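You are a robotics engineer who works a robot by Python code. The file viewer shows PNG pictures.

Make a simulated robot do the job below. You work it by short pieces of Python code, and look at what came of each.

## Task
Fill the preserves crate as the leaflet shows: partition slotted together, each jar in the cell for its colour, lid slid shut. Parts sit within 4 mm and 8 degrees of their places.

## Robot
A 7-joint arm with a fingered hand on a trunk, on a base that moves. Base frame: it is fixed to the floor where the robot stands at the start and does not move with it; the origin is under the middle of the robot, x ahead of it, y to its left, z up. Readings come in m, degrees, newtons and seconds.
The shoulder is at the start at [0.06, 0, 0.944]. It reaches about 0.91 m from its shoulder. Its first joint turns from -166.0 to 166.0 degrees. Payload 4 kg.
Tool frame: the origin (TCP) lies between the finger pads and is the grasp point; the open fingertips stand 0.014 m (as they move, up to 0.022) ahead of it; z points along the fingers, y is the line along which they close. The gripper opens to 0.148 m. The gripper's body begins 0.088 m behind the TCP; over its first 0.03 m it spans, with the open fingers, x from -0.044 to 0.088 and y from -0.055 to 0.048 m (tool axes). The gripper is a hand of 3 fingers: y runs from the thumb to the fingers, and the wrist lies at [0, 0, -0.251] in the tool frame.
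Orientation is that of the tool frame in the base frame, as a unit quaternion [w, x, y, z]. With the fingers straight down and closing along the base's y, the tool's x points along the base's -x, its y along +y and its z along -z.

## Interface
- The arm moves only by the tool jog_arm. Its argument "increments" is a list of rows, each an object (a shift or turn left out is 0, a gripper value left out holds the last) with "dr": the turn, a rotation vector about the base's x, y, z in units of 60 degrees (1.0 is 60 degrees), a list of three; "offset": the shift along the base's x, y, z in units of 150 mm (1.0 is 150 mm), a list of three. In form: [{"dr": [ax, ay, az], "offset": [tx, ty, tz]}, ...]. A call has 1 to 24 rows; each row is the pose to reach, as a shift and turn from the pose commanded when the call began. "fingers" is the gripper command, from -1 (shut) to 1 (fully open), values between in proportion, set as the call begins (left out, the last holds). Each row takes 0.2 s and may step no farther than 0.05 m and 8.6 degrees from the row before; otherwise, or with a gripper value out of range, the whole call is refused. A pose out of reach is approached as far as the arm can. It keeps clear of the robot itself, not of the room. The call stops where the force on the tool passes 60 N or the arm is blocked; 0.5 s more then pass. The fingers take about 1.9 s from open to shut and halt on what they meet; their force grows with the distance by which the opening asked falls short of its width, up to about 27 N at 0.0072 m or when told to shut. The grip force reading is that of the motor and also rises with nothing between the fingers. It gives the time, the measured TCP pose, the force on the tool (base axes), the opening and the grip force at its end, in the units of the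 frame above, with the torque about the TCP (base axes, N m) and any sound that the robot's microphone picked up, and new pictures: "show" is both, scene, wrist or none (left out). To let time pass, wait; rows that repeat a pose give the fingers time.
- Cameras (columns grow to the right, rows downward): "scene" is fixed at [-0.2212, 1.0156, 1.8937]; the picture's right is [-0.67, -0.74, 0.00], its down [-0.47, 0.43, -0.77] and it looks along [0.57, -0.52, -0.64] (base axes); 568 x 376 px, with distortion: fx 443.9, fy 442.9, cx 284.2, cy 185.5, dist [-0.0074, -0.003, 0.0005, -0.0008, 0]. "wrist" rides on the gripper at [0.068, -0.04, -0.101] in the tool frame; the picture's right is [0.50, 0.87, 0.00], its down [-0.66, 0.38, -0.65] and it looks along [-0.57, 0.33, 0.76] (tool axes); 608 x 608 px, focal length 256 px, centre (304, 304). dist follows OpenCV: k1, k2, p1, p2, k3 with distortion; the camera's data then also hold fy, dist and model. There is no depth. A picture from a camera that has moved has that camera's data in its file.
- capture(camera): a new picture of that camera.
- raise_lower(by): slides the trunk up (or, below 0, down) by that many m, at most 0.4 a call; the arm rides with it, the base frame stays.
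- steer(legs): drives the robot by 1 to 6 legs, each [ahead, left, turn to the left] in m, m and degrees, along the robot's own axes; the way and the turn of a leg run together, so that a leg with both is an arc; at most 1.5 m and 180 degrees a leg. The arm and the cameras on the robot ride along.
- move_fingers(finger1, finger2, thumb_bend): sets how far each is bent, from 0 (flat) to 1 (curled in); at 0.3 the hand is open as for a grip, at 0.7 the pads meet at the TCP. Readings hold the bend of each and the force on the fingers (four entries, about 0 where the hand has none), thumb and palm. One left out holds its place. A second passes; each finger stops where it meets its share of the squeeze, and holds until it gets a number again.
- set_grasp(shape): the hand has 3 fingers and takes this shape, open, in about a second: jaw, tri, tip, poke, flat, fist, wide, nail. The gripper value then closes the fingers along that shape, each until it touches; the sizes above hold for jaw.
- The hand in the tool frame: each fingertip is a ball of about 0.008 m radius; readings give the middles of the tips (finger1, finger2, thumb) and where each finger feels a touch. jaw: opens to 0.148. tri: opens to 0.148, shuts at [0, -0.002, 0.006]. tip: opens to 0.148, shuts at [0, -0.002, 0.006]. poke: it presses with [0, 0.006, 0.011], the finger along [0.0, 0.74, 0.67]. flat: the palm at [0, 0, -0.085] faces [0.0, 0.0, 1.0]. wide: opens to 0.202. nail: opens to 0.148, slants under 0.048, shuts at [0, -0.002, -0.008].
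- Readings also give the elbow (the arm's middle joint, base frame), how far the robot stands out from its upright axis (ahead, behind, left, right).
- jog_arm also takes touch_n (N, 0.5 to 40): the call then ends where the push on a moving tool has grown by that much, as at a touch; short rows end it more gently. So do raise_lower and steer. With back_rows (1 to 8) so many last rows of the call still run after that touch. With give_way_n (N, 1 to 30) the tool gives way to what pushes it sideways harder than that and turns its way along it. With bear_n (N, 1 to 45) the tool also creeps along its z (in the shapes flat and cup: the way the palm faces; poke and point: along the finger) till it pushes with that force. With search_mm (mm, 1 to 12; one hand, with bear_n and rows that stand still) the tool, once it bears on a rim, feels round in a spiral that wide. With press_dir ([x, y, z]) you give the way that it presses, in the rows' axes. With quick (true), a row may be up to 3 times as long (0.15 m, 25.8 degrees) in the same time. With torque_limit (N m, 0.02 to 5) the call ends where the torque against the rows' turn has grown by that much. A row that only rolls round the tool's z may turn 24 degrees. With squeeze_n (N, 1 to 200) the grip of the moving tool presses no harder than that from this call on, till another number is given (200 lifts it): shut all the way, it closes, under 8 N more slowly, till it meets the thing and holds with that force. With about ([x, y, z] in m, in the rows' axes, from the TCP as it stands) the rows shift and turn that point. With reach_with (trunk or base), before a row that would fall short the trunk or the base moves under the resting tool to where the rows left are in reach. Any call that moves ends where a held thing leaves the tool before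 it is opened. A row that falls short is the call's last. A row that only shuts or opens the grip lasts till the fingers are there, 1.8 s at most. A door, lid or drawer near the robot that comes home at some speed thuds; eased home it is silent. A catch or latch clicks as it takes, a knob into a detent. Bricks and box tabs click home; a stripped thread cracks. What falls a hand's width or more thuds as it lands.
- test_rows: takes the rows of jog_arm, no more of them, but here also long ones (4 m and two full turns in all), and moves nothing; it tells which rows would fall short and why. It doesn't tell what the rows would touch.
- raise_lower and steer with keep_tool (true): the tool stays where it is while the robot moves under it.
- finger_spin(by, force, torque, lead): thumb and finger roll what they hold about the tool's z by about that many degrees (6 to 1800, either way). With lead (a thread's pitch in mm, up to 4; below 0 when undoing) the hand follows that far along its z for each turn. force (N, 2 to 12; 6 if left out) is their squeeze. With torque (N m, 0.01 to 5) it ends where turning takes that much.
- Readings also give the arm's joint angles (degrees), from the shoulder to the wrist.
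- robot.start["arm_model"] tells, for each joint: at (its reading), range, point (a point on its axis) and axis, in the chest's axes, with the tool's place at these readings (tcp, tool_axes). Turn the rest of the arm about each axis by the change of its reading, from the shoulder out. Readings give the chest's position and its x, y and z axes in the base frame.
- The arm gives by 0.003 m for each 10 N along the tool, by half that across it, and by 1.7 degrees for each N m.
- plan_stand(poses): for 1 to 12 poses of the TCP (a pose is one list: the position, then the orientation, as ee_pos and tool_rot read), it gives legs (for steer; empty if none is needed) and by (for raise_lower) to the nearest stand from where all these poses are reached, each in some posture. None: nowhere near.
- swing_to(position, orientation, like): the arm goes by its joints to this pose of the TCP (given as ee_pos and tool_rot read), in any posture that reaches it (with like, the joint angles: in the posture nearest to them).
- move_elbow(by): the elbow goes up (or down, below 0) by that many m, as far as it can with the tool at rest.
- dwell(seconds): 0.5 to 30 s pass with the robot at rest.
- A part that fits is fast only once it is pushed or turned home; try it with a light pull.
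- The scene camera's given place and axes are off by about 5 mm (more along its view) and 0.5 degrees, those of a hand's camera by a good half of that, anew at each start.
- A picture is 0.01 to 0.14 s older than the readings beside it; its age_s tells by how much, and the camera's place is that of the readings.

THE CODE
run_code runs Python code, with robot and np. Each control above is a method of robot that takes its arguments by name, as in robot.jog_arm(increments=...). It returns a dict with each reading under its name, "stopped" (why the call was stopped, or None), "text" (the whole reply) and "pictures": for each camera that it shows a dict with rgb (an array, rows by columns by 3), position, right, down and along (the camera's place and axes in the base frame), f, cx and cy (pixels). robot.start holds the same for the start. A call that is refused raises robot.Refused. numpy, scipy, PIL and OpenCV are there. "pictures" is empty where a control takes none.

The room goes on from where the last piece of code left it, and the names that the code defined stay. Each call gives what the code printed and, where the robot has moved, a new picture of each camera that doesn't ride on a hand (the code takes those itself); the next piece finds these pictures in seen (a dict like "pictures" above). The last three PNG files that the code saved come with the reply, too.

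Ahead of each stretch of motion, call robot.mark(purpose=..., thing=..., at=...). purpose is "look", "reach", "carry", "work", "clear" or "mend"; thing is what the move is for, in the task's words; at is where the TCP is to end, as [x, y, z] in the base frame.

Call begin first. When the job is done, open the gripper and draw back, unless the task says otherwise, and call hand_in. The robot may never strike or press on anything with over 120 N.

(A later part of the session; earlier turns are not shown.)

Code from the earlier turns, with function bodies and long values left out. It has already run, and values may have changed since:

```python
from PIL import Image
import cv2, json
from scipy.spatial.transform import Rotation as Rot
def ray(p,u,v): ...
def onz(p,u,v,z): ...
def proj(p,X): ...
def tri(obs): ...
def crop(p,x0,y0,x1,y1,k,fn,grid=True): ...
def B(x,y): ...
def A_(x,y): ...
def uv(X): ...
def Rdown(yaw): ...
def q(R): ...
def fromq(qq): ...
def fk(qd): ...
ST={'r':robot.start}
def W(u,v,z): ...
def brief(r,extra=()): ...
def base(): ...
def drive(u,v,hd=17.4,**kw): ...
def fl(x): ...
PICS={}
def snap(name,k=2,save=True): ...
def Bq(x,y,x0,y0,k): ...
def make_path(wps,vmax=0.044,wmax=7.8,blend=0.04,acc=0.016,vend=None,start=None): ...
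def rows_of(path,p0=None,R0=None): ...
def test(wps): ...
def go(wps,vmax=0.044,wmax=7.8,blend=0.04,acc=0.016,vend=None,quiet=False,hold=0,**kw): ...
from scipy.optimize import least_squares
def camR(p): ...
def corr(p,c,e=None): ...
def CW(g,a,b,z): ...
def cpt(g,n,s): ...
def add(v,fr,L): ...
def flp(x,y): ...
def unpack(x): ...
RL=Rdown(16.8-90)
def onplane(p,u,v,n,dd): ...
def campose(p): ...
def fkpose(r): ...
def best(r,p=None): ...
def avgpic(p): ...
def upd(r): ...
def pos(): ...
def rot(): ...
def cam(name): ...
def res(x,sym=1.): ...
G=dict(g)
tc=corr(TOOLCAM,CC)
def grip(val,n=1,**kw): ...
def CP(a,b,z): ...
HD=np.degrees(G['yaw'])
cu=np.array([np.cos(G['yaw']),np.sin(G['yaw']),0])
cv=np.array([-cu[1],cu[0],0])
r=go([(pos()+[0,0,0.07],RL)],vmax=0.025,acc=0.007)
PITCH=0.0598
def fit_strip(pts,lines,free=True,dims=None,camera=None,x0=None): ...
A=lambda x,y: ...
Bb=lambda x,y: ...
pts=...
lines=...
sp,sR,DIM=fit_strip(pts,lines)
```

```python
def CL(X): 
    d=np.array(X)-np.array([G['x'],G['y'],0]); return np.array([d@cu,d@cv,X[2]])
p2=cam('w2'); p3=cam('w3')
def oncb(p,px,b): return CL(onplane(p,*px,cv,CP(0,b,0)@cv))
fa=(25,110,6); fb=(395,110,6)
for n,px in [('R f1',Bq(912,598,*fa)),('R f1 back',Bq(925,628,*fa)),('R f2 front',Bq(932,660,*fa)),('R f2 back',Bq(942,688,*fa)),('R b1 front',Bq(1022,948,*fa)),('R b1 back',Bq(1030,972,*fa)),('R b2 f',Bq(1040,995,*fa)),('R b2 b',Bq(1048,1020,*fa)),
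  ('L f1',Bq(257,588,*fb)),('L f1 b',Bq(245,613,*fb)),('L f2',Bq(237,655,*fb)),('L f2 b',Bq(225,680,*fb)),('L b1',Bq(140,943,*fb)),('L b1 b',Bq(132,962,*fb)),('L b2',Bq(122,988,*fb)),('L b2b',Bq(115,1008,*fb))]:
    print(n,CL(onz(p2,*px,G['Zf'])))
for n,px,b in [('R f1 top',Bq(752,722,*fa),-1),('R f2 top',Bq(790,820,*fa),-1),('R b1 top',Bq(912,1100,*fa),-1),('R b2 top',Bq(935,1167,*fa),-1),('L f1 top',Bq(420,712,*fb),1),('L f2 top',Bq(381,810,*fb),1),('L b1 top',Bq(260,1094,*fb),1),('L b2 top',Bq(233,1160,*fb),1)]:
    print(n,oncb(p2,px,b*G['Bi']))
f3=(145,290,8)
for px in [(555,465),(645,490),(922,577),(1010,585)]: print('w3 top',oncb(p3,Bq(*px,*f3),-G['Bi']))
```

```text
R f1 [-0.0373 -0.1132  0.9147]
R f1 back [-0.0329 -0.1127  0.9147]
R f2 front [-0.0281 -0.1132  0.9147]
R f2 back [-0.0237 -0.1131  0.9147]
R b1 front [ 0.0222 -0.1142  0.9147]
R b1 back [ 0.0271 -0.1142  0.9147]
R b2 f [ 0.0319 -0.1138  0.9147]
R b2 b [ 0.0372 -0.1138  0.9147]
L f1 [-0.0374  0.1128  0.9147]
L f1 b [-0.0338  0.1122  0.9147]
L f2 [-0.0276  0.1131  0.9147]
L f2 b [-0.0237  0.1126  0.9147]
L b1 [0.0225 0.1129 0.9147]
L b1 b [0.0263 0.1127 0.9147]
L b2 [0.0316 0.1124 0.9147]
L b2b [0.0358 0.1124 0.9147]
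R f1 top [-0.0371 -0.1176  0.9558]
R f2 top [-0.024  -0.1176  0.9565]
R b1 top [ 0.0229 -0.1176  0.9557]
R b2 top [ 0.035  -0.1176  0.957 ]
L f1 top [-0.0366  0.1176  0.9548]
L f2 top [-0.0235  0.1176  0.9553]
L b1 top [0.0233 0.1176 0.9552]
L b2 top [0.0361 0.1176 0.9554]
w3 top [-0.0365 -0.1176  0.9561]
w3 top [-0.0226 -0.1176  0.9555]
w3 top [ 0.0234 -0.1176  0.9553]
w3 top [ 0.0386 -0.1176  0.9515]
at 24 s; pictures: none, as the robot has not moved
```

```python
def strip_pose(top,yaw,sp,sR):
    R=Rdown(yaw)*sR.inv(); return np.array(top)-R.apply(sp),R
def shift_to(u,v):
    return W(u,v,0)-np.r_[base()[:2],0]
SA=(0.197,-0.22)
T,R=strip_pose(CP(0.0296,0,1.06),HD-90,sp,sR)
D=shift_to(*SA)
print(test([(T-D,R)]))
r=go([(pos()+[0,0,0.035]+0.15*(T-D-pos())*[1,1,0],None),(T-D,R)],blend=0.06)
r=drive(*SA,hd=16.9); brief(r); print(r['fingertips'],r['finger forces'],(pos()-T)*1000)
snap('w9')
```

```text
every row is in reach
fingertips at the last pose, as now bent (base frame): [[0.803, 0.221, 1.044], [0.806, 0.212, 1.044], [0.796, 0.213, 1.045]]
t 27.2 stop None pos [0.8021, 0.2152, 1.0487] uv [ 0.8297 -0.0345] q [-0.022, 0.563, 0.826, -0.017] F [0.1, -0.5, -0.2] T [0.0, 0.0, 0.01] gap 0.0016 grip 27.1 j [10.6, 51.3, -9.7, 50.5, 7.4, 81.8, -22.7]
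  err mm [-0.8052 -0.6126 -0.6314]
base [0.2547, -0.1614, 17.1] [ 0.1969 -0.2273] [0.2559, -0.158, 1.145] None
t 29.9 stop None pos [0.9079, -0.1188, 1.0488] uv [ 0.8308 -0.3849] q [-0.02, 0.564, 0.826, -0.016] F [0.1, 0.3, -0.3] T [0.0, 0.0, 0.02] gap 0.0016 grip 27.1 j [10.5, 51.3, -9.7, 50.6, 7.3, 81.7, -22.7]
[[0.0052, 0.0027, 0.0053], [-0.0053, 0.0017, 0.005], [-0.0002, -0.0068, 0.0036]] [0.0, 0.0, 0.0, 0.0, 0.0, 0.0] [ 1.0559 -6.657  -0.3997]
at 30 s; pictures: scene, w9.png
```

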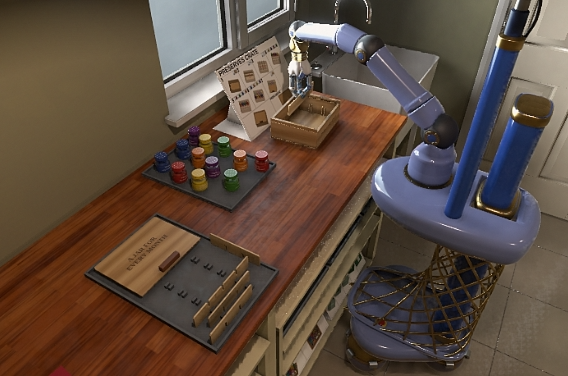

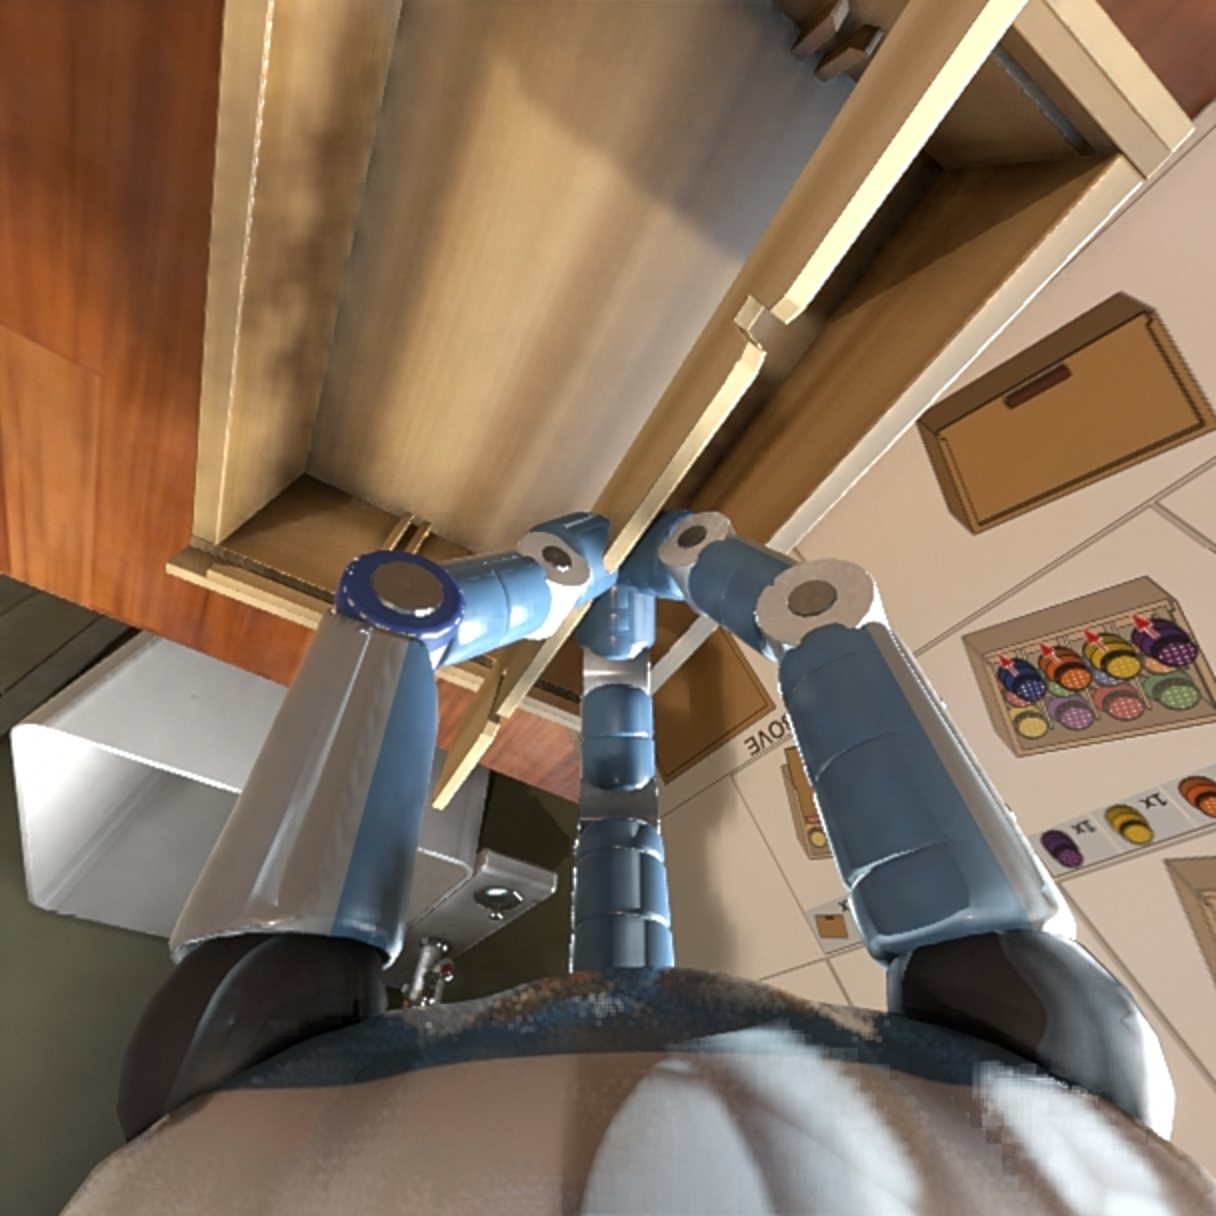

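```python
from scipy.ndimage import map_coordinates, gaussian_filter
def crate_edges(g):
    Ao,Ai,Bo,Bg,Bi,H,Hl,Zf,Z0,lip=[g[k] for k in ['Ao','Ai','Bo','Bg','Bi','H','Hl','Zf','Z0','lip']]
    E=[]
    for s in (1,-1):
        E+=[((-Ao,s*Bo,H),(Ao,s*Bo,H)),((-Ao+lip,s*Bi,H),(Ai,s*Bi,H)),((-Ai,s*Bi,Zf),(Ai,s*Bi,Zf)),((-Ao,s*Bo,H),(-Ao,s*Bg,H)),((-Ao,s*Bo,Z0),(-Ao,s*Bo,H))]
    E+=[((-Ao,-Bi,Hl),(-Ao,Bi,Hl)),((-Ai,-Bi,Hl),(-Ai,Bi,Hl)),((Ao,-Bo,H),(Ao,Bo,H)),((Ai,-Bi,H),(Ai,Bi,H)),((-Ai,-Bi,Zf),(-Ai,Bi,Zf)),((Ai,-Bi,Zf),(Ai,Bi,Zf))]
    return np.array(E)
def crate_boxes(g):
    Ao,Ai,Bo,Bg,Bi,H,Hl,Zf,Z0,lip=[g[k] for k in ['Ao','Ai','Bo','Bg','Bi','H','Hl','Zf','Z0','lip']]
    return np.array([[(-Ao,-Bo,Z0),(-Ai,Bo,Hl)],[(Ai,-Bo,Z0),(Ao,Bo,H)],[(-Ao,Bi,Z0),(Ao,Bo,Hl)],[(-Ao,-Bo,Z0),(Ao,-Bi,Hl)],[(-Ao+lip,Bi,Hl),(Ao,Bo,H)],[(-Ao+lip,-Bo,Hl),(Ao,-Bi,H)],[(-Ao,Bg,Hl),(Ao,Bo,H)],[(-Ao,-Bo,Hl),(Ao,-Bg,H)]])
def visible(o,X,boxes,sh=0.0003):
    d=X-o; d[np.abs(d)<1e-9]=1e-9; vis=np.ones(len(X),bool)
    for lo,hi in boxes:
        t1=(lo+sh-o)/d; t2=(hi-sh-o)/d; tn=np.minimum(t1,t2).max(1); tf=np.maximum(t1,t2).min(1)
        vis&=~((tn<tf)&(tn<0.999)&(tf>0))
    return vis
def finger_chain(tip):
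    tip=np.array(tip); r=np.hypot(*tip[:2]); e=np.r_[tip[:2]/r,0]; k=np.array([0,0,1.])
    rd=np.interp(r,[.006,.0222,.082],[.024,.0348,.078]); zd=np.interp(r,[.006,.0222,.05,.082],[-.016,-.019,-.017,-.021])
    rm=np.interp(r,[.006,.0222,.082],[.045,.054,.0665]); zm=np.interp(r,[.006,.0222,.082],[-.043,-.045,-.052])
    return [tip,e*rd+k*zd,e*rm+k*zm,e*.036+k*-.098]
def hand_mask(r,grow=1.25):
    m=np.zeros((608,608),np.uint8); m[478:]=1
    dirs=[np.array([.866,.5,0]),np.array([-.866,.5,0]),np.array([0,-1.,0])]
    for tip,e in zip(r['fingertips'],dirs):
        tip=np.array(tip); tip=e*max(tip@e,0.004)+[0,0,tip[2]]
        ch=finger_chain(tip)
        for i,rad in enumerate([.0105,.012,.0135]):
            for f in np.linspace(0,1,25):
                X=ch[i]*(1-f)+ch[i+1]*f; dist=(X-tc['position'])@tc['along']
                if dist<0.02: continue
                c_=proj(tc,X)[0]; cv2.circle(m,(int(c_[0]),int(c_[1])),int(rad*grow*255.8/dist),1,-1)
    return m
def poly_mask(m,p,X,pad=5):
    h=cv2.convexHull(proj(p,X).astype(np.float32)).astype(np.int32); mm=np.zeros_like(m); cv2.fillConvexPoly(mm,h,1)
    return m|cv2.dilate(mm,np.ones((2*pad+1,2*pad+1),np.uint8))
def edge_search(img,P,T,rng):
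    N=np.stack([-T[:,1],T[:,0]],1); s=np.arange(-rng-1,rng+1.01,.25); prof=0
    for k in (-2,-1,0,1,2):
        Q=P[:,None]+N[:,None]*s[None,:,None]+T[:,None]*k
        prof=prof+np.stack([map_coordinates(img[...,c],[Q[...,1],Q[...,0]],order=1,mode='nearest') for c in range(3)],-1)/5
    gr=np.linalg.norm(prof[:,8:]-prof[:,:-8],axis=-1)*0+np.linalg.norm(prof[:,6:-2]-prof[:,2:-6],axis=-1); ss=s[4:-4]
    sc=gr*np.exp(-.5*(ss/(rng*.9))**2); i=sc.argmax(1); off=np.zeros(len(P))
    for j in range(len(P)):
        lo=max(i[j]-3,0); hi=min(i[j]+4,len(ss)); w=np.maximum(gr[j,lo:hi]-.5*gr[j,i[j]],0)+1e-9; off[j]=(w*ss[lo:hi]).sum()/w.sum()
    return P+N*off[:,None],N,gr[np.arange(len(P)),i]
def c2w(g,X):
    c,s=np.cos(g['yaw']),np.sin(g['yaw']); X=np.array(X,float); return np.stack([g['x']+c*X[...,0]-s*X[...,1],g['y']+s*X[...,0]+c*X[...,1],X[...,2]],-1)
def crate_meas(p,g,mask,rng,boxes=None,edges=None):
    img=p['rgb'].astype(float); o=np.array(p['position'])-[g['x'],g['y'],0]; c,s=np.cos(g['yaw']),np.sin(g['yaw']); o=np.array([c*o[0]+s*o[1],-s*o[0]+c*o[1],o[2]])
    XS=[];DS=[];ID=[]
    for k,(a,b) in enumerate(crate_edges(g) if edges is None else edges):
        L=np.linalg.norm(b-a); n=max(int(L/0.004),1); f=(np.arange(n)+.5)/n; XS.append(a+f[:,None]*(b-a)); DS.append(np.tile((b-a)/L,(n,1))); ID+=[k]*n
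    X=np.concatenate(XS);Dd=np.concatenate(DS);ID=np.array(ID)
    bx=crate_boxes(g) if boxes is None else np.concatenate([crate_boxes(g),boxes])
    ok=visible(o,X,bx)&((c2w(g,X)-p['position'])@p['along']>0.03)
    P=proj(p,c2w(g,X)); T=proj(p,c2w(g,X+Dd*1e-3))-P; T/=np.linalg.norm(T,axis=1)[:,None]
    ok&=(P>5).all(1)&(P<602).all(1); Pi=np.clip(P,0,607).astype(int); ok&=mask[Pi[:,1],Pi[:,0]]==0
    Q,N,st=edge_search(img,P[ok],T[ok],rng); k=st>10
    return X[ok][k],Q[k],N[k],np.minimum(st[k]/40,1),ID[ok][k]
def perturb(p,e,centre):
    Rm=Rot.from_rotvec(e[3:]).as_matrix(); d=dict(p); d.update(position=centre+Rm@(p['position']-centre)+e[:3],right=Rm@p['right'],down=Rm@p['down'],along=Rm@p['along']); return d
def track_crate(name,mask=None,fn='ov.png',st=0.001,sr=0.12,boxes=None,edges=None,rngs=(4,2.5,1.5)):
    p=cam(name); mask=hand_mask(p['r']) if mask is None else mask; e=np.zeros(6)
    for rng in rngs:
        X,Q,N,w,ID=crate_meas(perturb(p,e,p['tcp']),G,mask,rng,boxes,edges); Xw=c2w(G,X)
        f=lambda e: np.r_[((proj(perturb(p,e,p['tcp']),Xw)-Q)*N).sum(1)*w/1.2,e[:3]/st,e[3:]/np.radians(sr)]
        so=least_squares(f,e,loss='cauchy',f_scale=.6,x_scale=1e-3); e=so.x
    pp=perturb(p,e,p['tcp']); rr=((proj(pp,Xw)-Q)*N).sum(1)
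    print(name,'hand is off from reading by (a,b,z) mm',np.array([e[:3]@cu,e[:3]@cv,e[2]]).round(5)*1000,'deg',np.degrees([e[3:]@cu,e[3:]@cv,e[5]]).round(2),'n',len(X),'res',{int(k):round(float(np.median(rr[ID==k])),1) for k in set(ID)})
    if fn:
        im=cv2.resize(p['rgb'],(1216,1216),interpolation=cv2.INTER_CUBIC); im[cv2.resize(mask,(1216,1216))>0]//=2
        for a in proj(pp,Xw): cv2.circle(im,(int(round(a[0]*2+.5)),int(round(a[1]*2+.5))),1,(0,255,0),-1)
        Image.fromarray(im).save(fn)
    return e,pp
def strip_corners(sp,sR,half=0.117): return sp+sR.apply([[x,y,z] for x in (-half,half) for y in (-.002,.002) for z in (0,.0444)])
m=poly_mask(hand_mask(ST['r']),tc,strip_corners(sp,sR))
for v in ('w2','w3'): track_crate(v,fn=None)
e,pp=track_crate('w9',m)
```

```text
w2 hand is off from reading by (a,b,z) mm [-0.02  0.09 -0.17] deg [-0.    0.02 -0.02] n 401 res {0: -0.2, 1: 0.2, 2: 0.1, 3: -0.3, 4: 0.5, 5: 0.1, 6: -0.3, 7: -0.5, 8: 0.4, 9: -0.3, 10: -0.6, 11: 0.9, 12: 0.2, 13: -0.2, 15: 0.1}
w3 hand is off from reading by (a,b,z) mm [-0.47  0.08 -0.51] deg [-0.13 -0.12  0.02] n 457 res {0: -0.3, 1: 0.4, 3: 0.0, 4: 0.1, 5: -0.0, 6: 0.2, 7: 0.0, 10: -0.2, 11: 0.2, 12: 0.2, 13: -0.2, 14: 0.2, 15: 0.1}
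w9 hand is off from reading by (a,b,z) mm [-1.55 -0.36 -0.23] deg [-0.05 -0.15  0.13] n 247 res {0: -0.5, 1: 0.7, 2: 0.2, 5: 0.1, 6: 0.2, 7: -0.3, 8: 0.5, 10: -0.4, 11: 0.2, 12: 0.3, 13: -0.5, 14: 0.7, 15: -0.4}
at 30 s; pictures: ov.png
```

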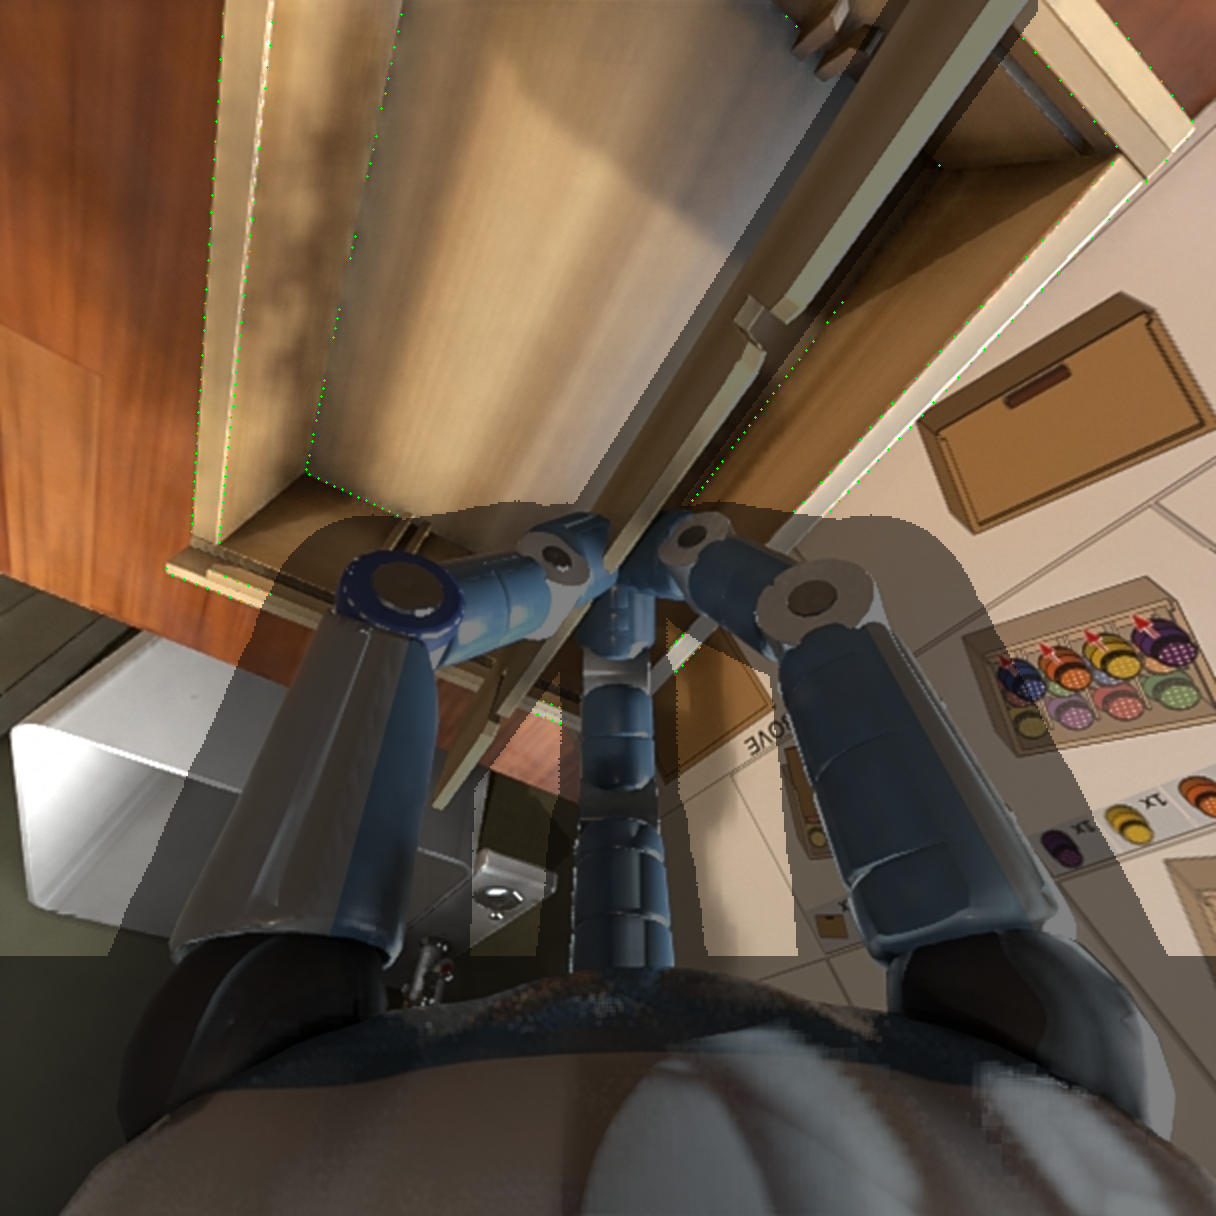

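```python
def apply_track(e):
    t,R=ST['best']; ST['best']=(t+e[:3],Rot.from_rotvec(e[3:])*R)
def strip_state(sp,sR,half=0.117):
    t,R=ST['best']
    for x in (half,-half):
        print('  end',x,'top',CL(t+R.apply(sp+sR.apply([x,0,0]))),'bottom',CL(t+R.apply(sp+sR.apply([x,0,.0444]))))
apply_track(e); strip_state(sp,sR)
T,R=strip_pose(CP(0.0298,0,1.047),HD-90,sp,sR)
r=go([(T,R)],vmax=0.008,acc=0.004)
snap('w10',save=False)
e,pp=track_crate('w10',m); apply_track(e); strip_state(sp,sR)
```

```text
end 0.117 top [0.0269 0.1101 1.0589] bottom [0.0274 0.11   1.0145]
  end -0.117 top [ 0.0261 -0.1239  1.0597] bottom [ 0.0266 -0.124   1.0153]
t 30.9 stop None pos [0.9085, -0.1107, 1.0345] uv [ 0.8338 -0.3773] q [-0.025, 0.563, 0.826, -0.021] F [0.2, 0.4, -0.7] T [0.01, -0.02, 0.01] gap 0.0016 grip 27.0 j [9.9, 52.6, -9.6, 50.2, 7.4, 81.5, -21.9]
  err mm [ 1.3929  1.1468 -0.3565]
w10 hand is off from reading by (a,b,z) mm [-1.8   0.04  0.55] deg [-0.04 -0.01  0.06] n 226 res {0: -0.4, 1: 0.9, 2: 0.6, 5: 0.0, 6: 0.1, 7: -0.2, 8: 0.5, 10: -0.3, 11: 0.2, 12: 0.4, 13: -0.6, 14: 1.0, 15: -0.1}
  end 0.117 top [0.0301 0.1176 1.0472] bottom [0.03   0.1176 1.0028]
  end -0.117 top [ 0.0294 -0.1164  1.0472] bottom [ 0.0292 -0.1164  1.0028]
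at 31 s; pictures: scene, ov.png
```

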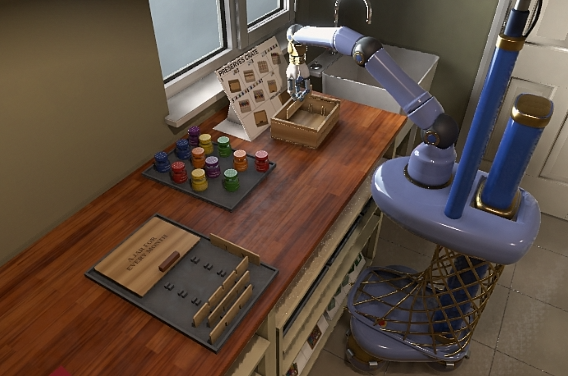

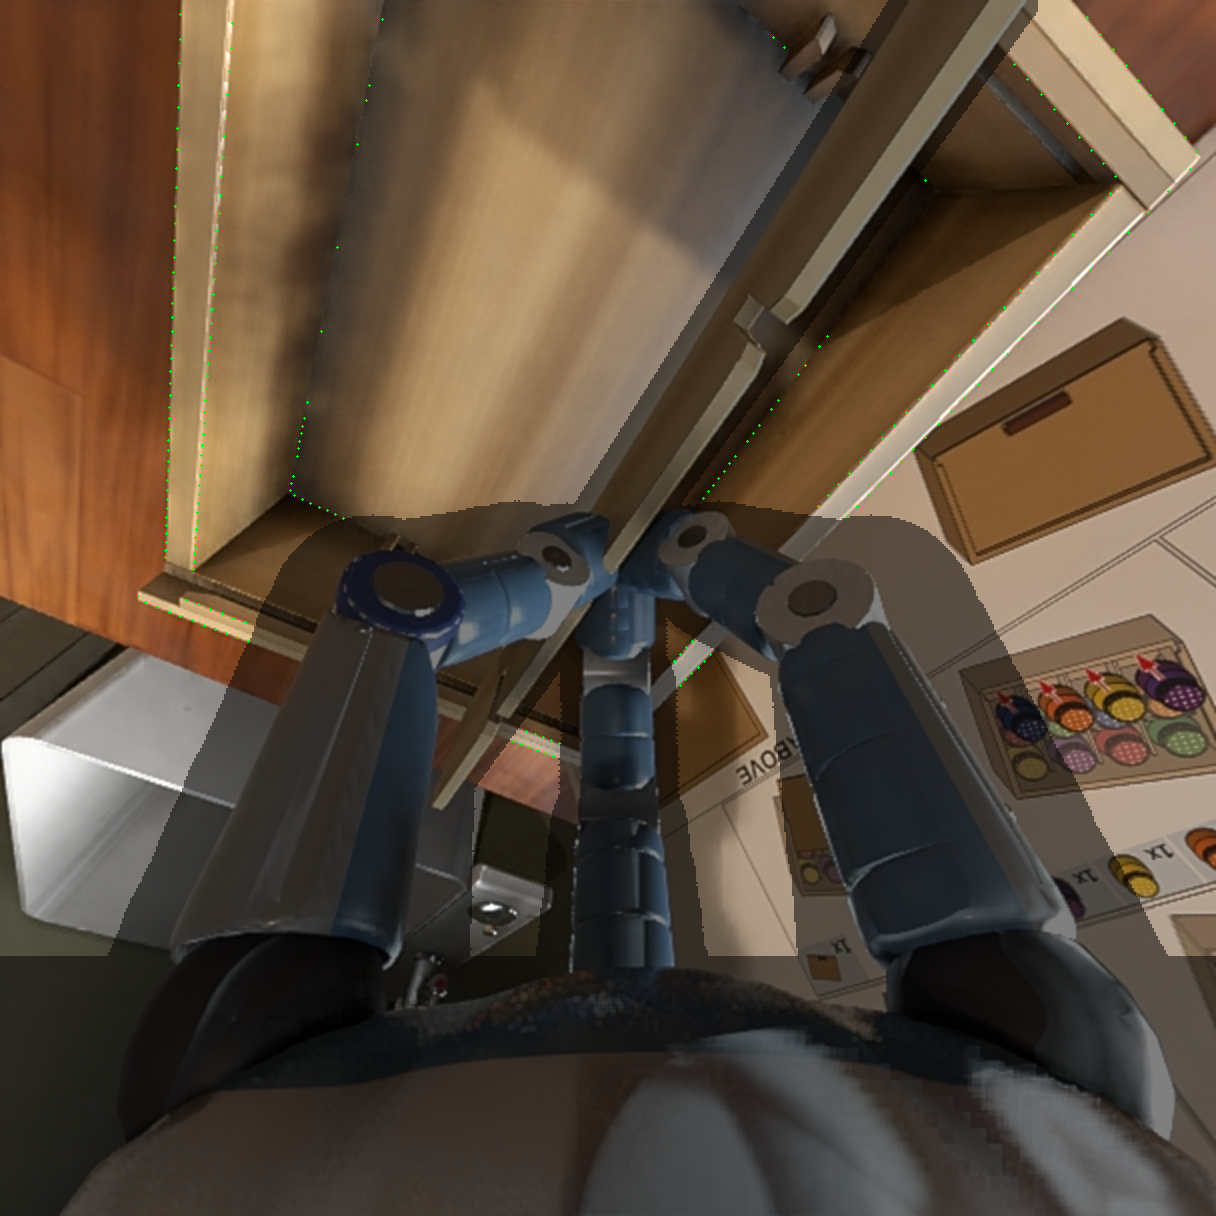

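```python
T,R=strip_pose(CP(0.0298,0,0.958),HD-90,sp,sR)
T0=T.copy(); T0[2]=pos()[2]-0.003
r=go([(T0,R),(T,R)],vmax=0.005,acc=0.005,blend=0.001,touch_n=4)
print(r['text'])
snap('w11')
e,pp=track_crate('w11',m,fn=None); apply_track(e); strip_state(sp,sR)
```

```text
t 35.2 stop None pos [0.9078, -0.1114, 0.9464] uv [ 0.8329 -0.3778] q [-0.025, 0.56, 0.828, -0.021] F [-0.5, 0.0, 1.1] T [0.0, 0.0, 0.02] gap 0.0016 grip 27.0 j [9.9, 57.4, -8.8, 56.9, 7.5, 69.9, -22.8]
  err mm [1.0478 0.1401 0.3548]
time: 35.2
ee_pos: [0.9078, -0.1114, 0.9464]
tool_rot: [-0.025, 0.56, 0.828, -0.021]
force: [-0.5, 0.0, 1.1]
wrist_torque: [0.0, 0.0, 0.02]
finger_gap: 0.0016
grip_force: 27.0
shape: jaw
bend: [0.71, 0.71, 0.69]
finger forces: [0.0, 0.1, 0.0, 0.1, 0.0, 0.1]
fingertips: [[0.0052, 0.0027, 0.0053], [-0.0053, 0.0017, 0.005], [-0.0002, -0.0068, 0.0036]]
joint angles: [9.9, 57.4, -8.8, 56.9, 7.5, 69.9, -22.8]
elbow: [0.6139, -0.1093, 1.2964]
joints allow a turn about the tool's z of: [210.0, -170.0]
trunk travel left (down, up): [-0.579, 0.011]
robot x, y, heading: [0.2546, -0.161, 17.1]
stands out: [0.704, 0.316, 0.341, 0.295]
chest position: [0.2559, -0.1576, 1.1451]
chest axes: [[0.9568, 0.2907, 0.0], [-0.2907, 0.9568, 0.0], [0.0, 0.0, 1.0]]
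w11 hand is off from reading by (a,b,z) mm [-0.54  0.12 -0.36] deg [-0.14  0.04  0.24] n 100 res {2: -0.0, 5: 0.1, 6: 0.3, 7: -0.4, 12: 0.4, 13: -0.6, 14: 0.1, 15: 0.1}
  end 0.117 top [0.0295 0.1168 0.9578] bottom [0.0293 0.1167 0.9134]
  end -0.117 top [ 0.0312 -0.1172  0.9583] bottom [ 0.031  -0.1172  0.9139]
at 35 s; pictures: scene, w11.png
```

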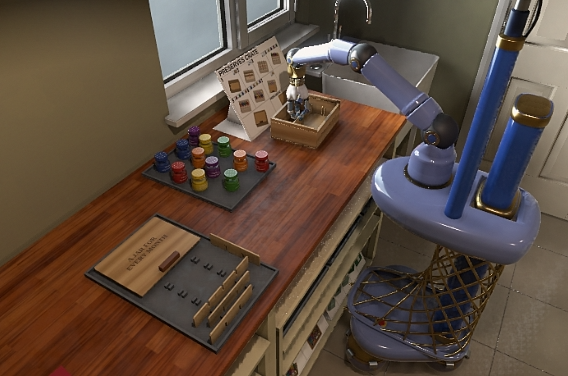

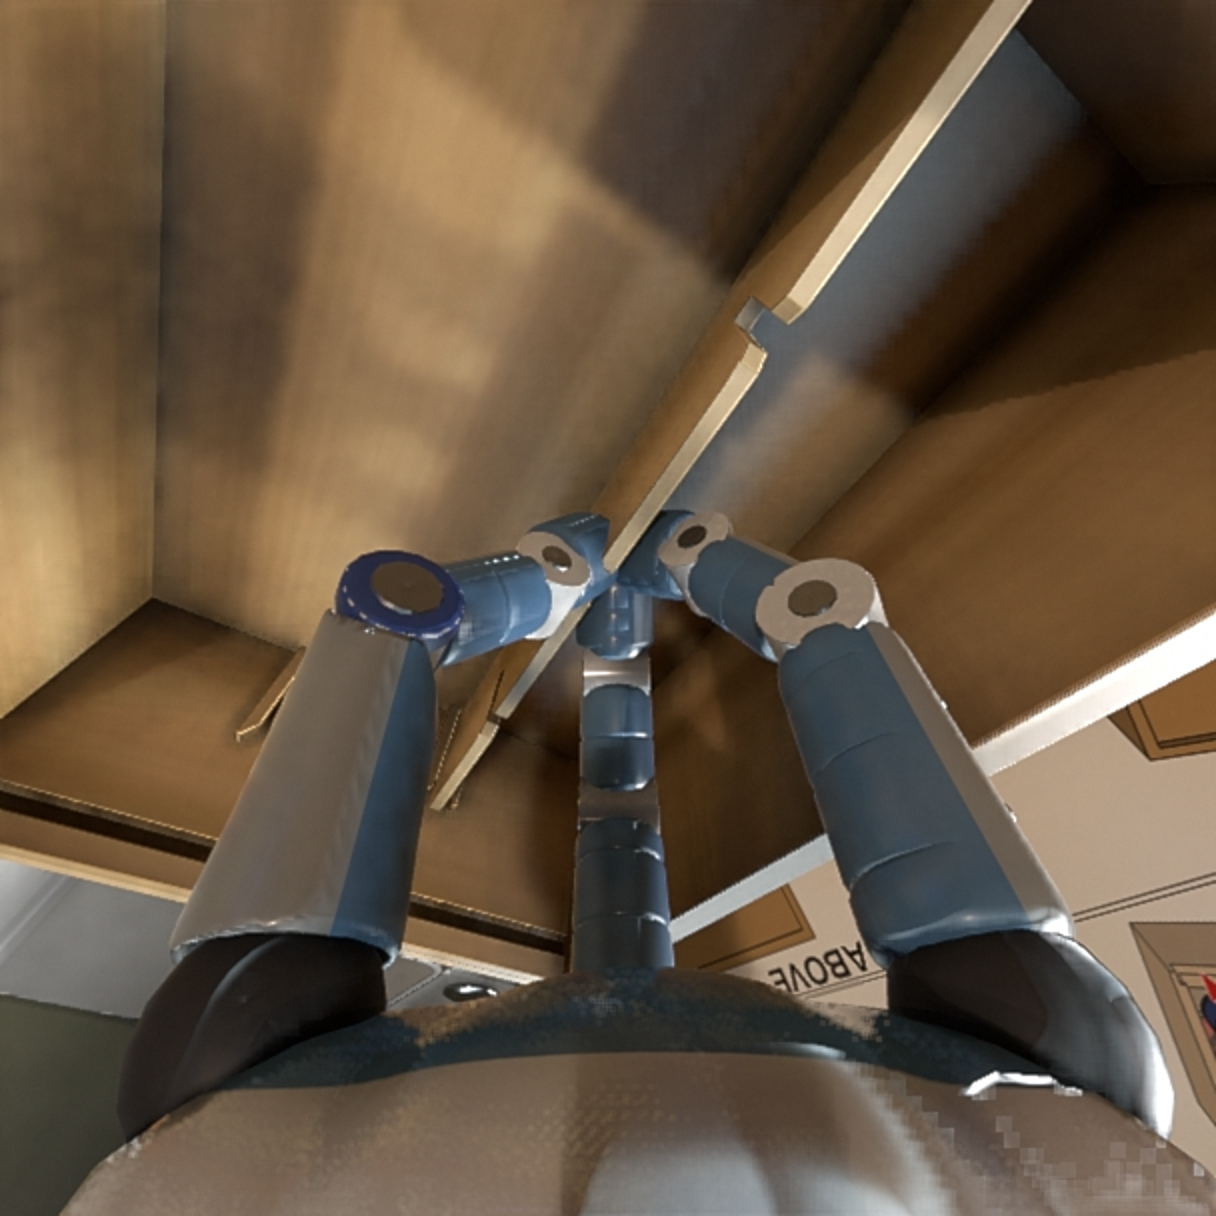

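```python
r=go([(pos()+[0,0,-0.003],None)],vmax=0.0015,acc=0.0015,touch_n=3)
zseat=pos()[2]; print('seat',zseat,r['force'])
robot.mark(purpose='clear',thing='long partition strip',at=fl(pos()+[0,0,0.11]))
r=grip(-0.62,n=2); print(r['text'])
snap('w12')
```

```text
t 36.4 stop stopped in row 3: the force on the tool changed by as much as was asked; the commanded pose now lies on the row's line, as far along as the tool got pos [0.9077, -0.1114, 0.946] uv [ 0.8329 -0.3777] q [-0.025, 0.56, 0.828, -0.021] F [-0.6, -0.3, 1.9] T [0.0, 0.03, -0.01] gap 0.0016 grip 27.2 j [9.9, 57.4, -8.7, 57.0, 7.5, 69.9, -22.8]
  err mm [0.2541 0.3401 2.8688]
seat 0.9469290933224569 [-0.6, -0.3, 1.9]
t 37.6 stop None pos [0.9086, -0.1097, 0.9471] uv [ 0.8342 -0.3764] q [-0.024, 0.559, 0.829, -0.02] F [4.3, 1.5, 0.6] T [-0.01, -0.02, -0.03] gap 0.0299 grip 0.1 j [9.9, 57.5, -8.7, 56.8, 7.6, 69.9, -22.8]
[[0.0183, 0.0115, 0.0063], [-0.0188, 0.0111, 0.0061], [0.001, -0.0232, 0.0056]] [0.62, 0.63, 0.61] [0.1, 0.0, 0.1, 0.1, 10.6, 0.0]
time: 37.6
ee_pos: [0.9086, -0.1097, 0.9471]
tool_rot: [-0.024, 0.559, 0.829, -0.02]
force: [4.3, 1.5, 0.6]
mean force: [2.08, 0.56, 1.0]
wrist_torque: [-0.01, -0.02, -0.03]
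finger_gap: 0.0299
grip_force: 0.1
shape: jaw
bend: [0.62, 0.63, 0.61]
finger forces: [0.1, 0.0, 0.1, 0.1, 10.6, 0.0]
fingertips: [[0.0183, 0.0115, 0.0063], [-0.0188, 0.0111, 0.0061], [0.001, -0.0232, 0.0056]]
touch: [-, -, [-0.0004, -0.0208, 0.0032]]
joint angles: [9.9, 57.5, -8.7, 56.8, 7.6, 69.9, -22.8]
elbow: [0.613, -0.1082, 1.2908]
joints allow a turn about the tool's z of: [210.0, -170.0]
trunk travel left (down, up): [-0.579, 0.011]
robot x, y, heading: [0.2546, -0.161, 17.1]
stands out: [0.705, 0.316, 0.341, 0.295]
chest position: [0.2563, -0.1575, 1.145]
chest axes: [[0.9568, 0.2908, -0.0004], [-0.2908, 0.9568, -0.0001], [0.0004, 0.0002, 1.0]]
at 38 s; pictures: scene, w12.png
```

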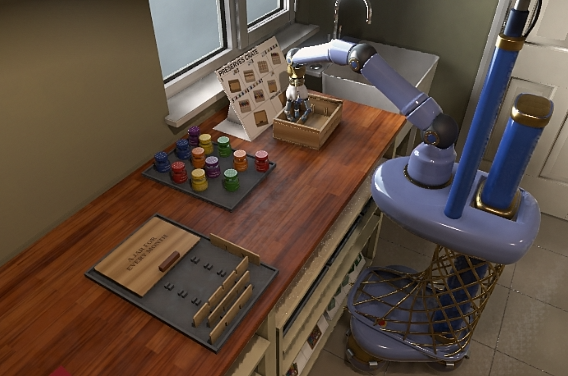

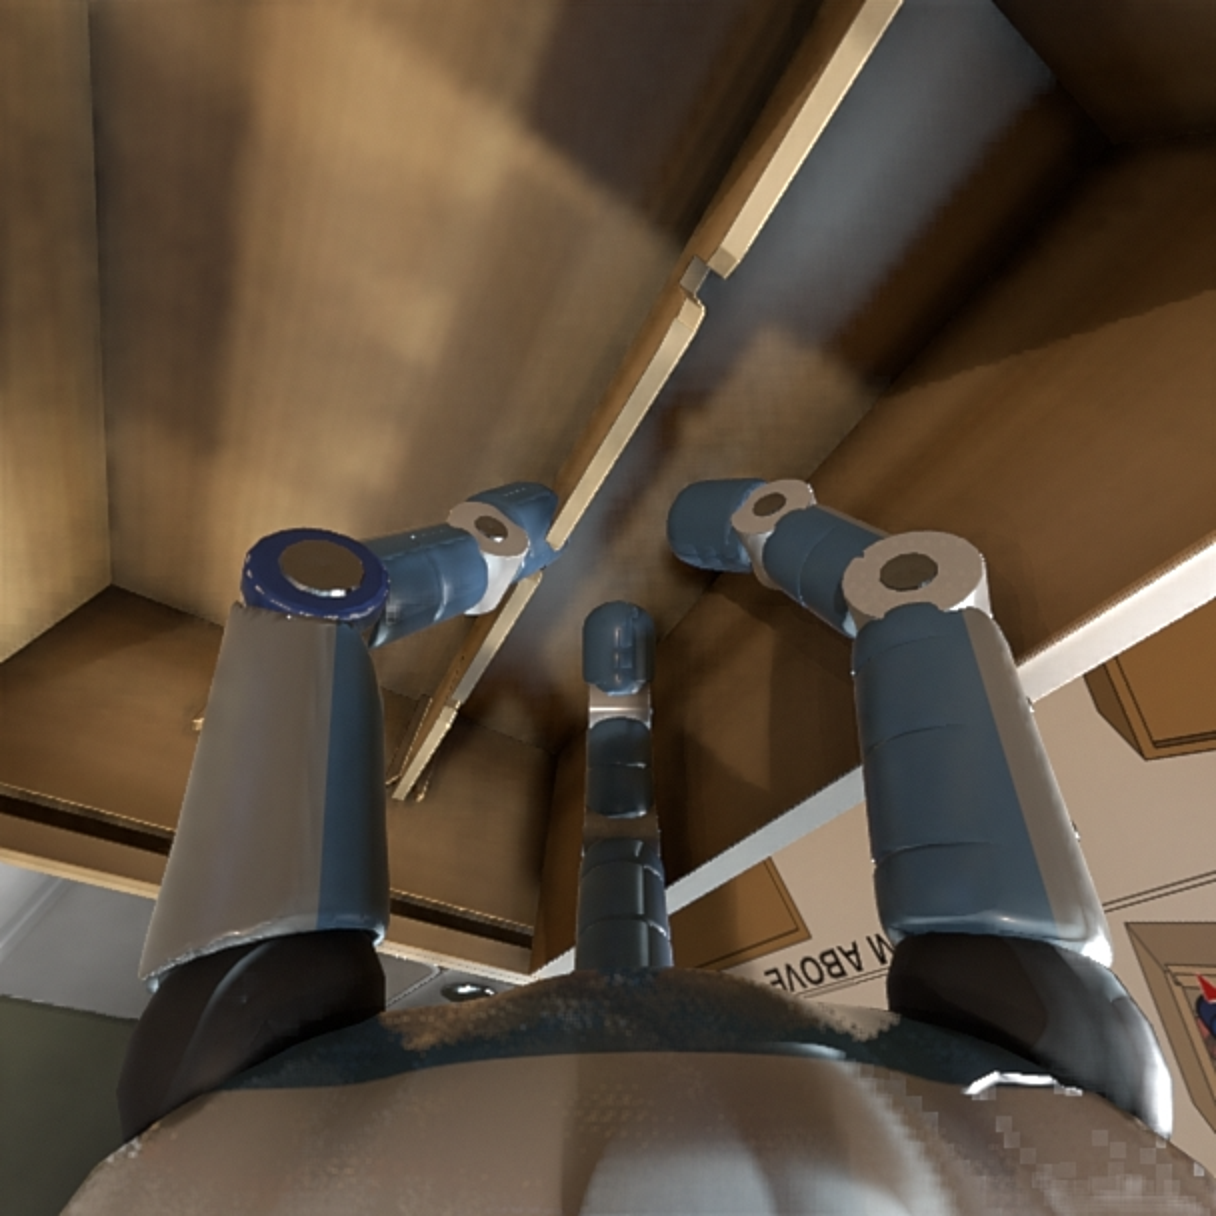

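```python
G0=dict(G)
def refit_crate(name,mask=None,init=(0,0,0),rngs=(6,4,2.5,1.5),fn='ov.png',boxes=None,edges=None,e0=None):
    p=cam(name); mask=hand_mask(p['r']) if mask is None else mask
    if e0 is not None: p=perturb(p,e0,p['tcp'])
    def gg(x):
        g=dict(G); d=x[0]*cu+x[1]*cv; g['x']+=d[0]; g['y']+=d[1]; g['yaw']+=x[2]; return g
    x=np.r_[init,0,0,0.]
    pe=lambda x: perturb(p,np.array([0,0,x[3],x[4],x[5],0]),p['tcp'])
    for rng in rngs:
        X,Q,N,w,ID=crate_meas(pe(x),gg(x),mask,rng,boxes,edges)
        f=lambda x: np.r_[((proj(pe(x),c2w(gg(x),X))-Q)*N).sum(1)*w/1.2,x[3]/.0007,x[4:]/np.radians(.1)]
        x=least_squares(f,x,loss='cauchy',f_scale=.6 if rng<4 else 1.5,x_scale=1e-3).x
    Xw=c2w(gg(x),X); rr=((proj(pe(x),Xw)-Q)*N).sum(1)
    print(name,'crate moved a,b mm',x[:2]*1000,'yaw',np.degrees(x[2]).round(2),'dz',round(x[3]*1000,1),'n',len(X),{int(k):round(float(np.median(rr[ID==k])),1) for k in set(ID)})
    if fn:
        im=cv2.resize(p['rgb'],(1216,1216),interpolation=cv2.INTER_CUBIC)
        for a in proj(pe(x),Xw): cv2.circle(im,(int(round(a[0]*2+.5)),int(round(a[1]*2+.5))),1,(0,255,0),-1)
        Image.fromarray(im).save(fn)
    return gg(x)
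m12=poly_mask(hand_mask(ST['r'],1.0),tc,strip_corners(sp+[0,-.012,0],sR),pad=10)
g=refit_crate('w12',m12,init=(-0.011,0,0))
crop(PICS['w12'],190,215,360,410,6,'a.png')
```

```text
w12 crate moved a,b mm [-9.2129  0.8949] yaw -0.23 dz -0.3 n 119 {2: -0.1, 5: 0.3, 6: 0.4, 7: -0.3, 12: 0.6, 13: -0.5, 14: 0.1, 15: 0.4}
at 38 s; pictures: ov.png, a.png
```

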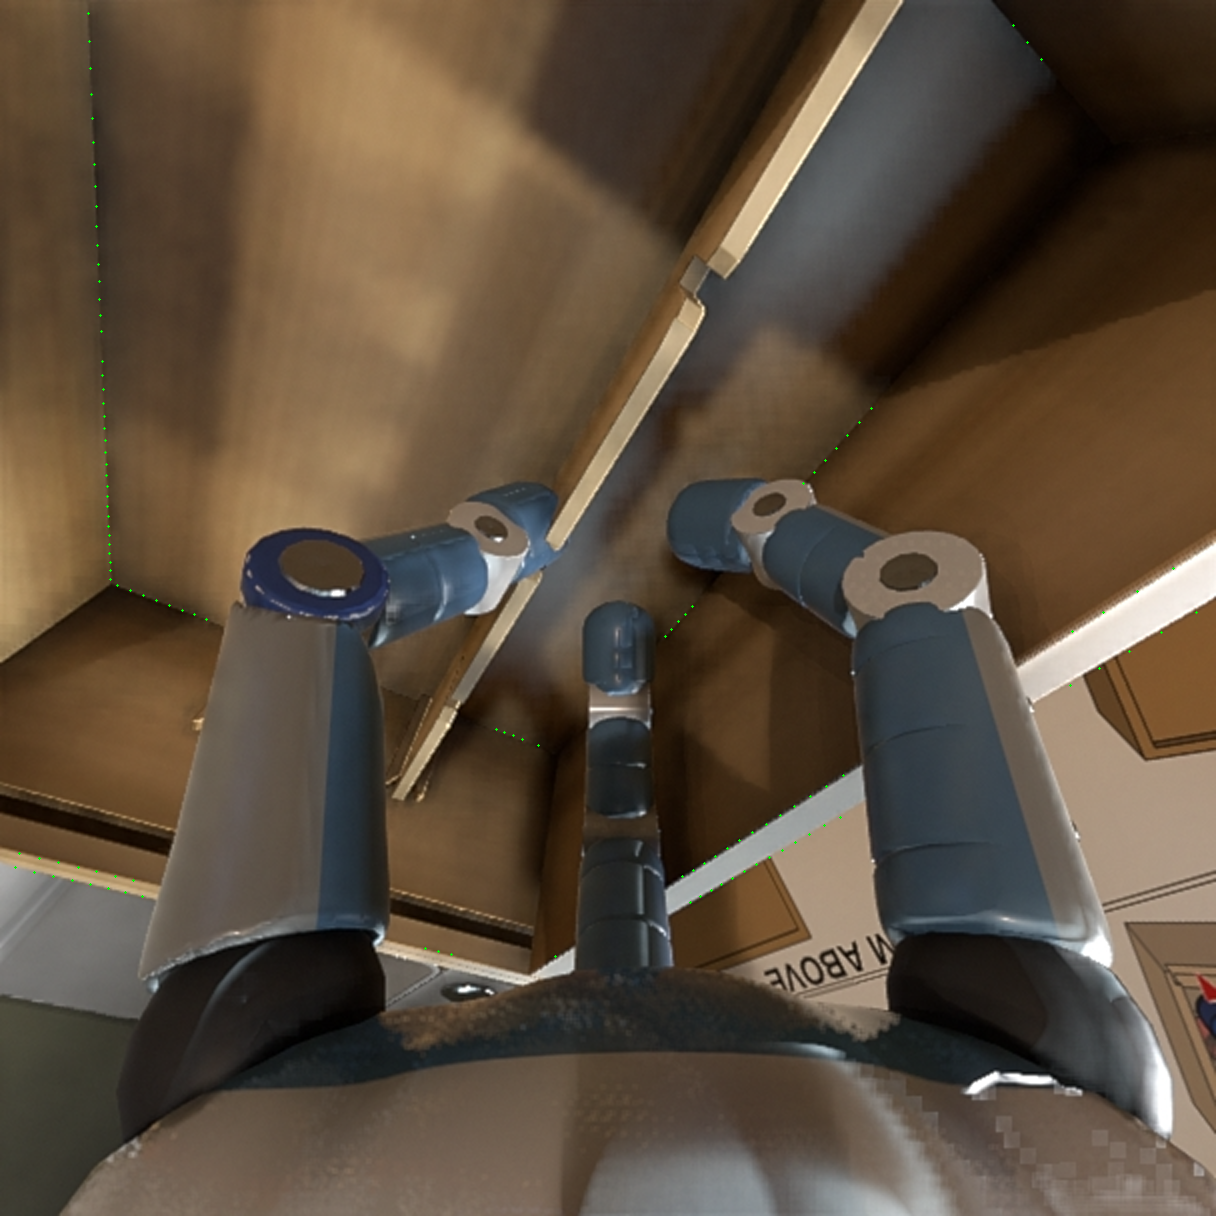

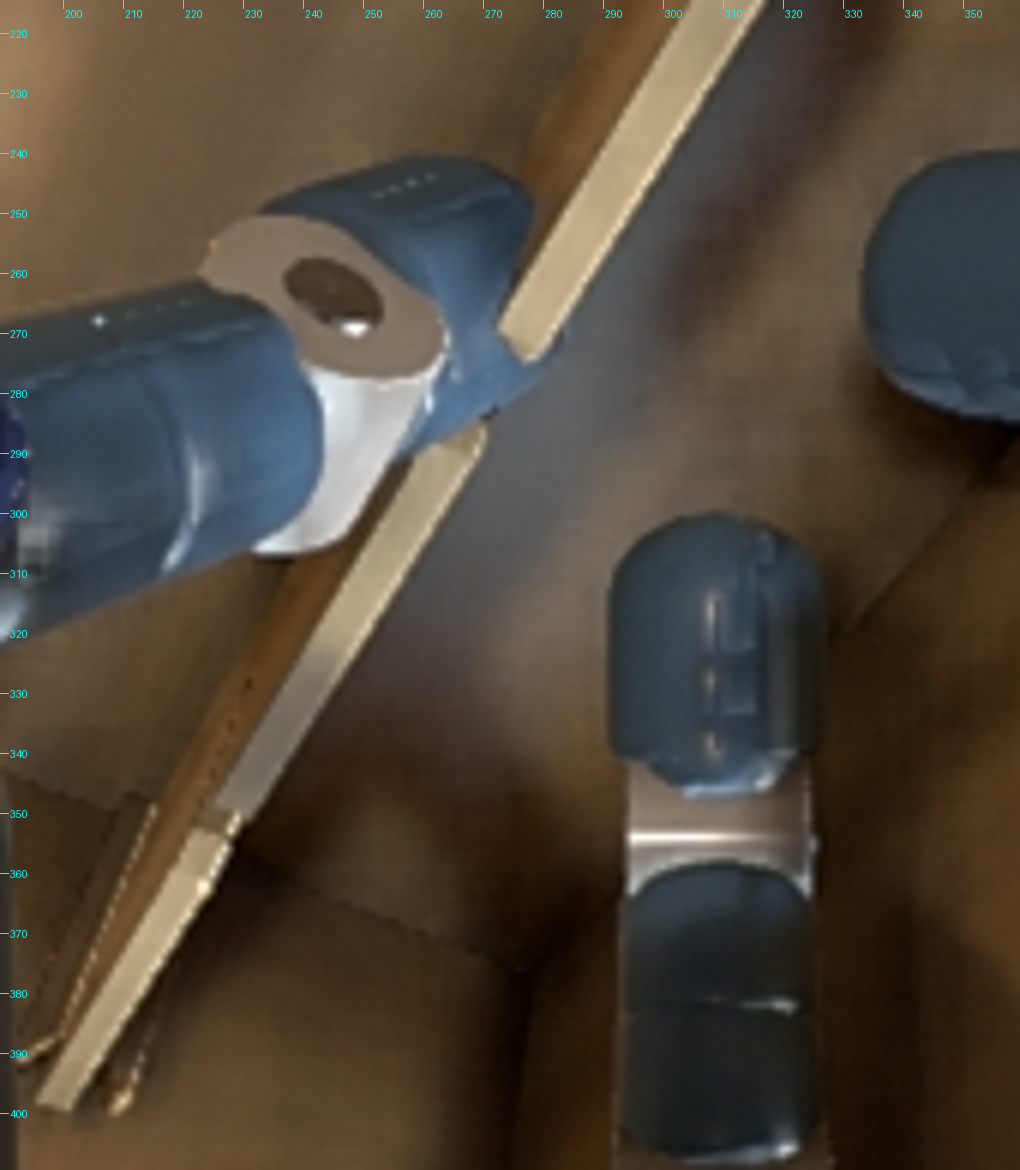

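```python
robot.mark(purpose='mend',thing='thumb wedged in the strip slot',at=fl(pos()+[0,0,-0.006]-0.002*cu))
r=go([(pos()+[0,0,-0.006]-0.002*cu,None)],vmax=0.0015,acc=0.0015,touch_n=14)
print(r['text'])
snap('w13',save=False)
g=refit_crate('w13',m12,init=(-0.009,0.001,0),fn=None)
crop(PICS['w13'],190,215,360,410,6,'a.png')
```

```text
t 39.1 stop None pos [0.9064, -0.1133, 0.9407] uv [ 0.831  -0.3792] q [-0.026, 0.559, 0.828, -0.021] F [-0.5, 0.0, 0.0] T [0.0, 0.02, 0.01] gap 0.0286 grip 0.1 j [10.0, 57.5, -8.7, 58.0, 7.6, 68.8, -23.0]
  err mm [-0.9823 -2.3661 -0.639 ]
time: 39.1
ee_pos: [0.9064, -0.1133, 0.9407]
tool_rot: [-0.026, 0.559, 0.828, -0.021]
force: [-0.5, 0.0, 0.0]
wrist_torque: [0.0, 0.02, 0.01]
finger_gap: 0.0286
grip_force: 0.1
shape: jaw
bend: [0.62, 0.63, 0.61]
finger forces: [0.1, 0.1, 0.0, 0.0, 0.0, 0.0]
fingertips: [[0.0183, 0.0115, 0.0063], [-0.0188, 0.0111, 0.0061], [-0.0005, -0.0273, 0.0078]]
joint angles: [10.0, 57.5, -8.7, 58.0, 7.6, 68.8, -23.0]
elbow: [0.613, -0.1082, 1.2908]
joints allow a turn about the tool's z of: [210.0, -170.0]
trunk travel left (down, up): [-0.579, 0.011]
robot x, y, heading: [0.2545, -0.161, 17.1]
stands out: [0.702, 0.316, 0.341, 0.295]
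chest position: [0.256, -0.1577, 1.1449]
chest axes: [[0.9569, 0.2905, -0.0002], [-0.2905, 0.9569, 0.0001], [0.0002, 0.0, 1.0]]
w13 crate moved a,b mm [-9.6408 -0.3832] yaw -0.23 dz -0.4 n 113 {2: -0.2, 5: 0.3, 6: 0.4, 7: -0.3, 12: 0.3, 13: -0.6, 14: 0.1, 15: 0.4}
at 39 s; pictures: scene, a.png
```

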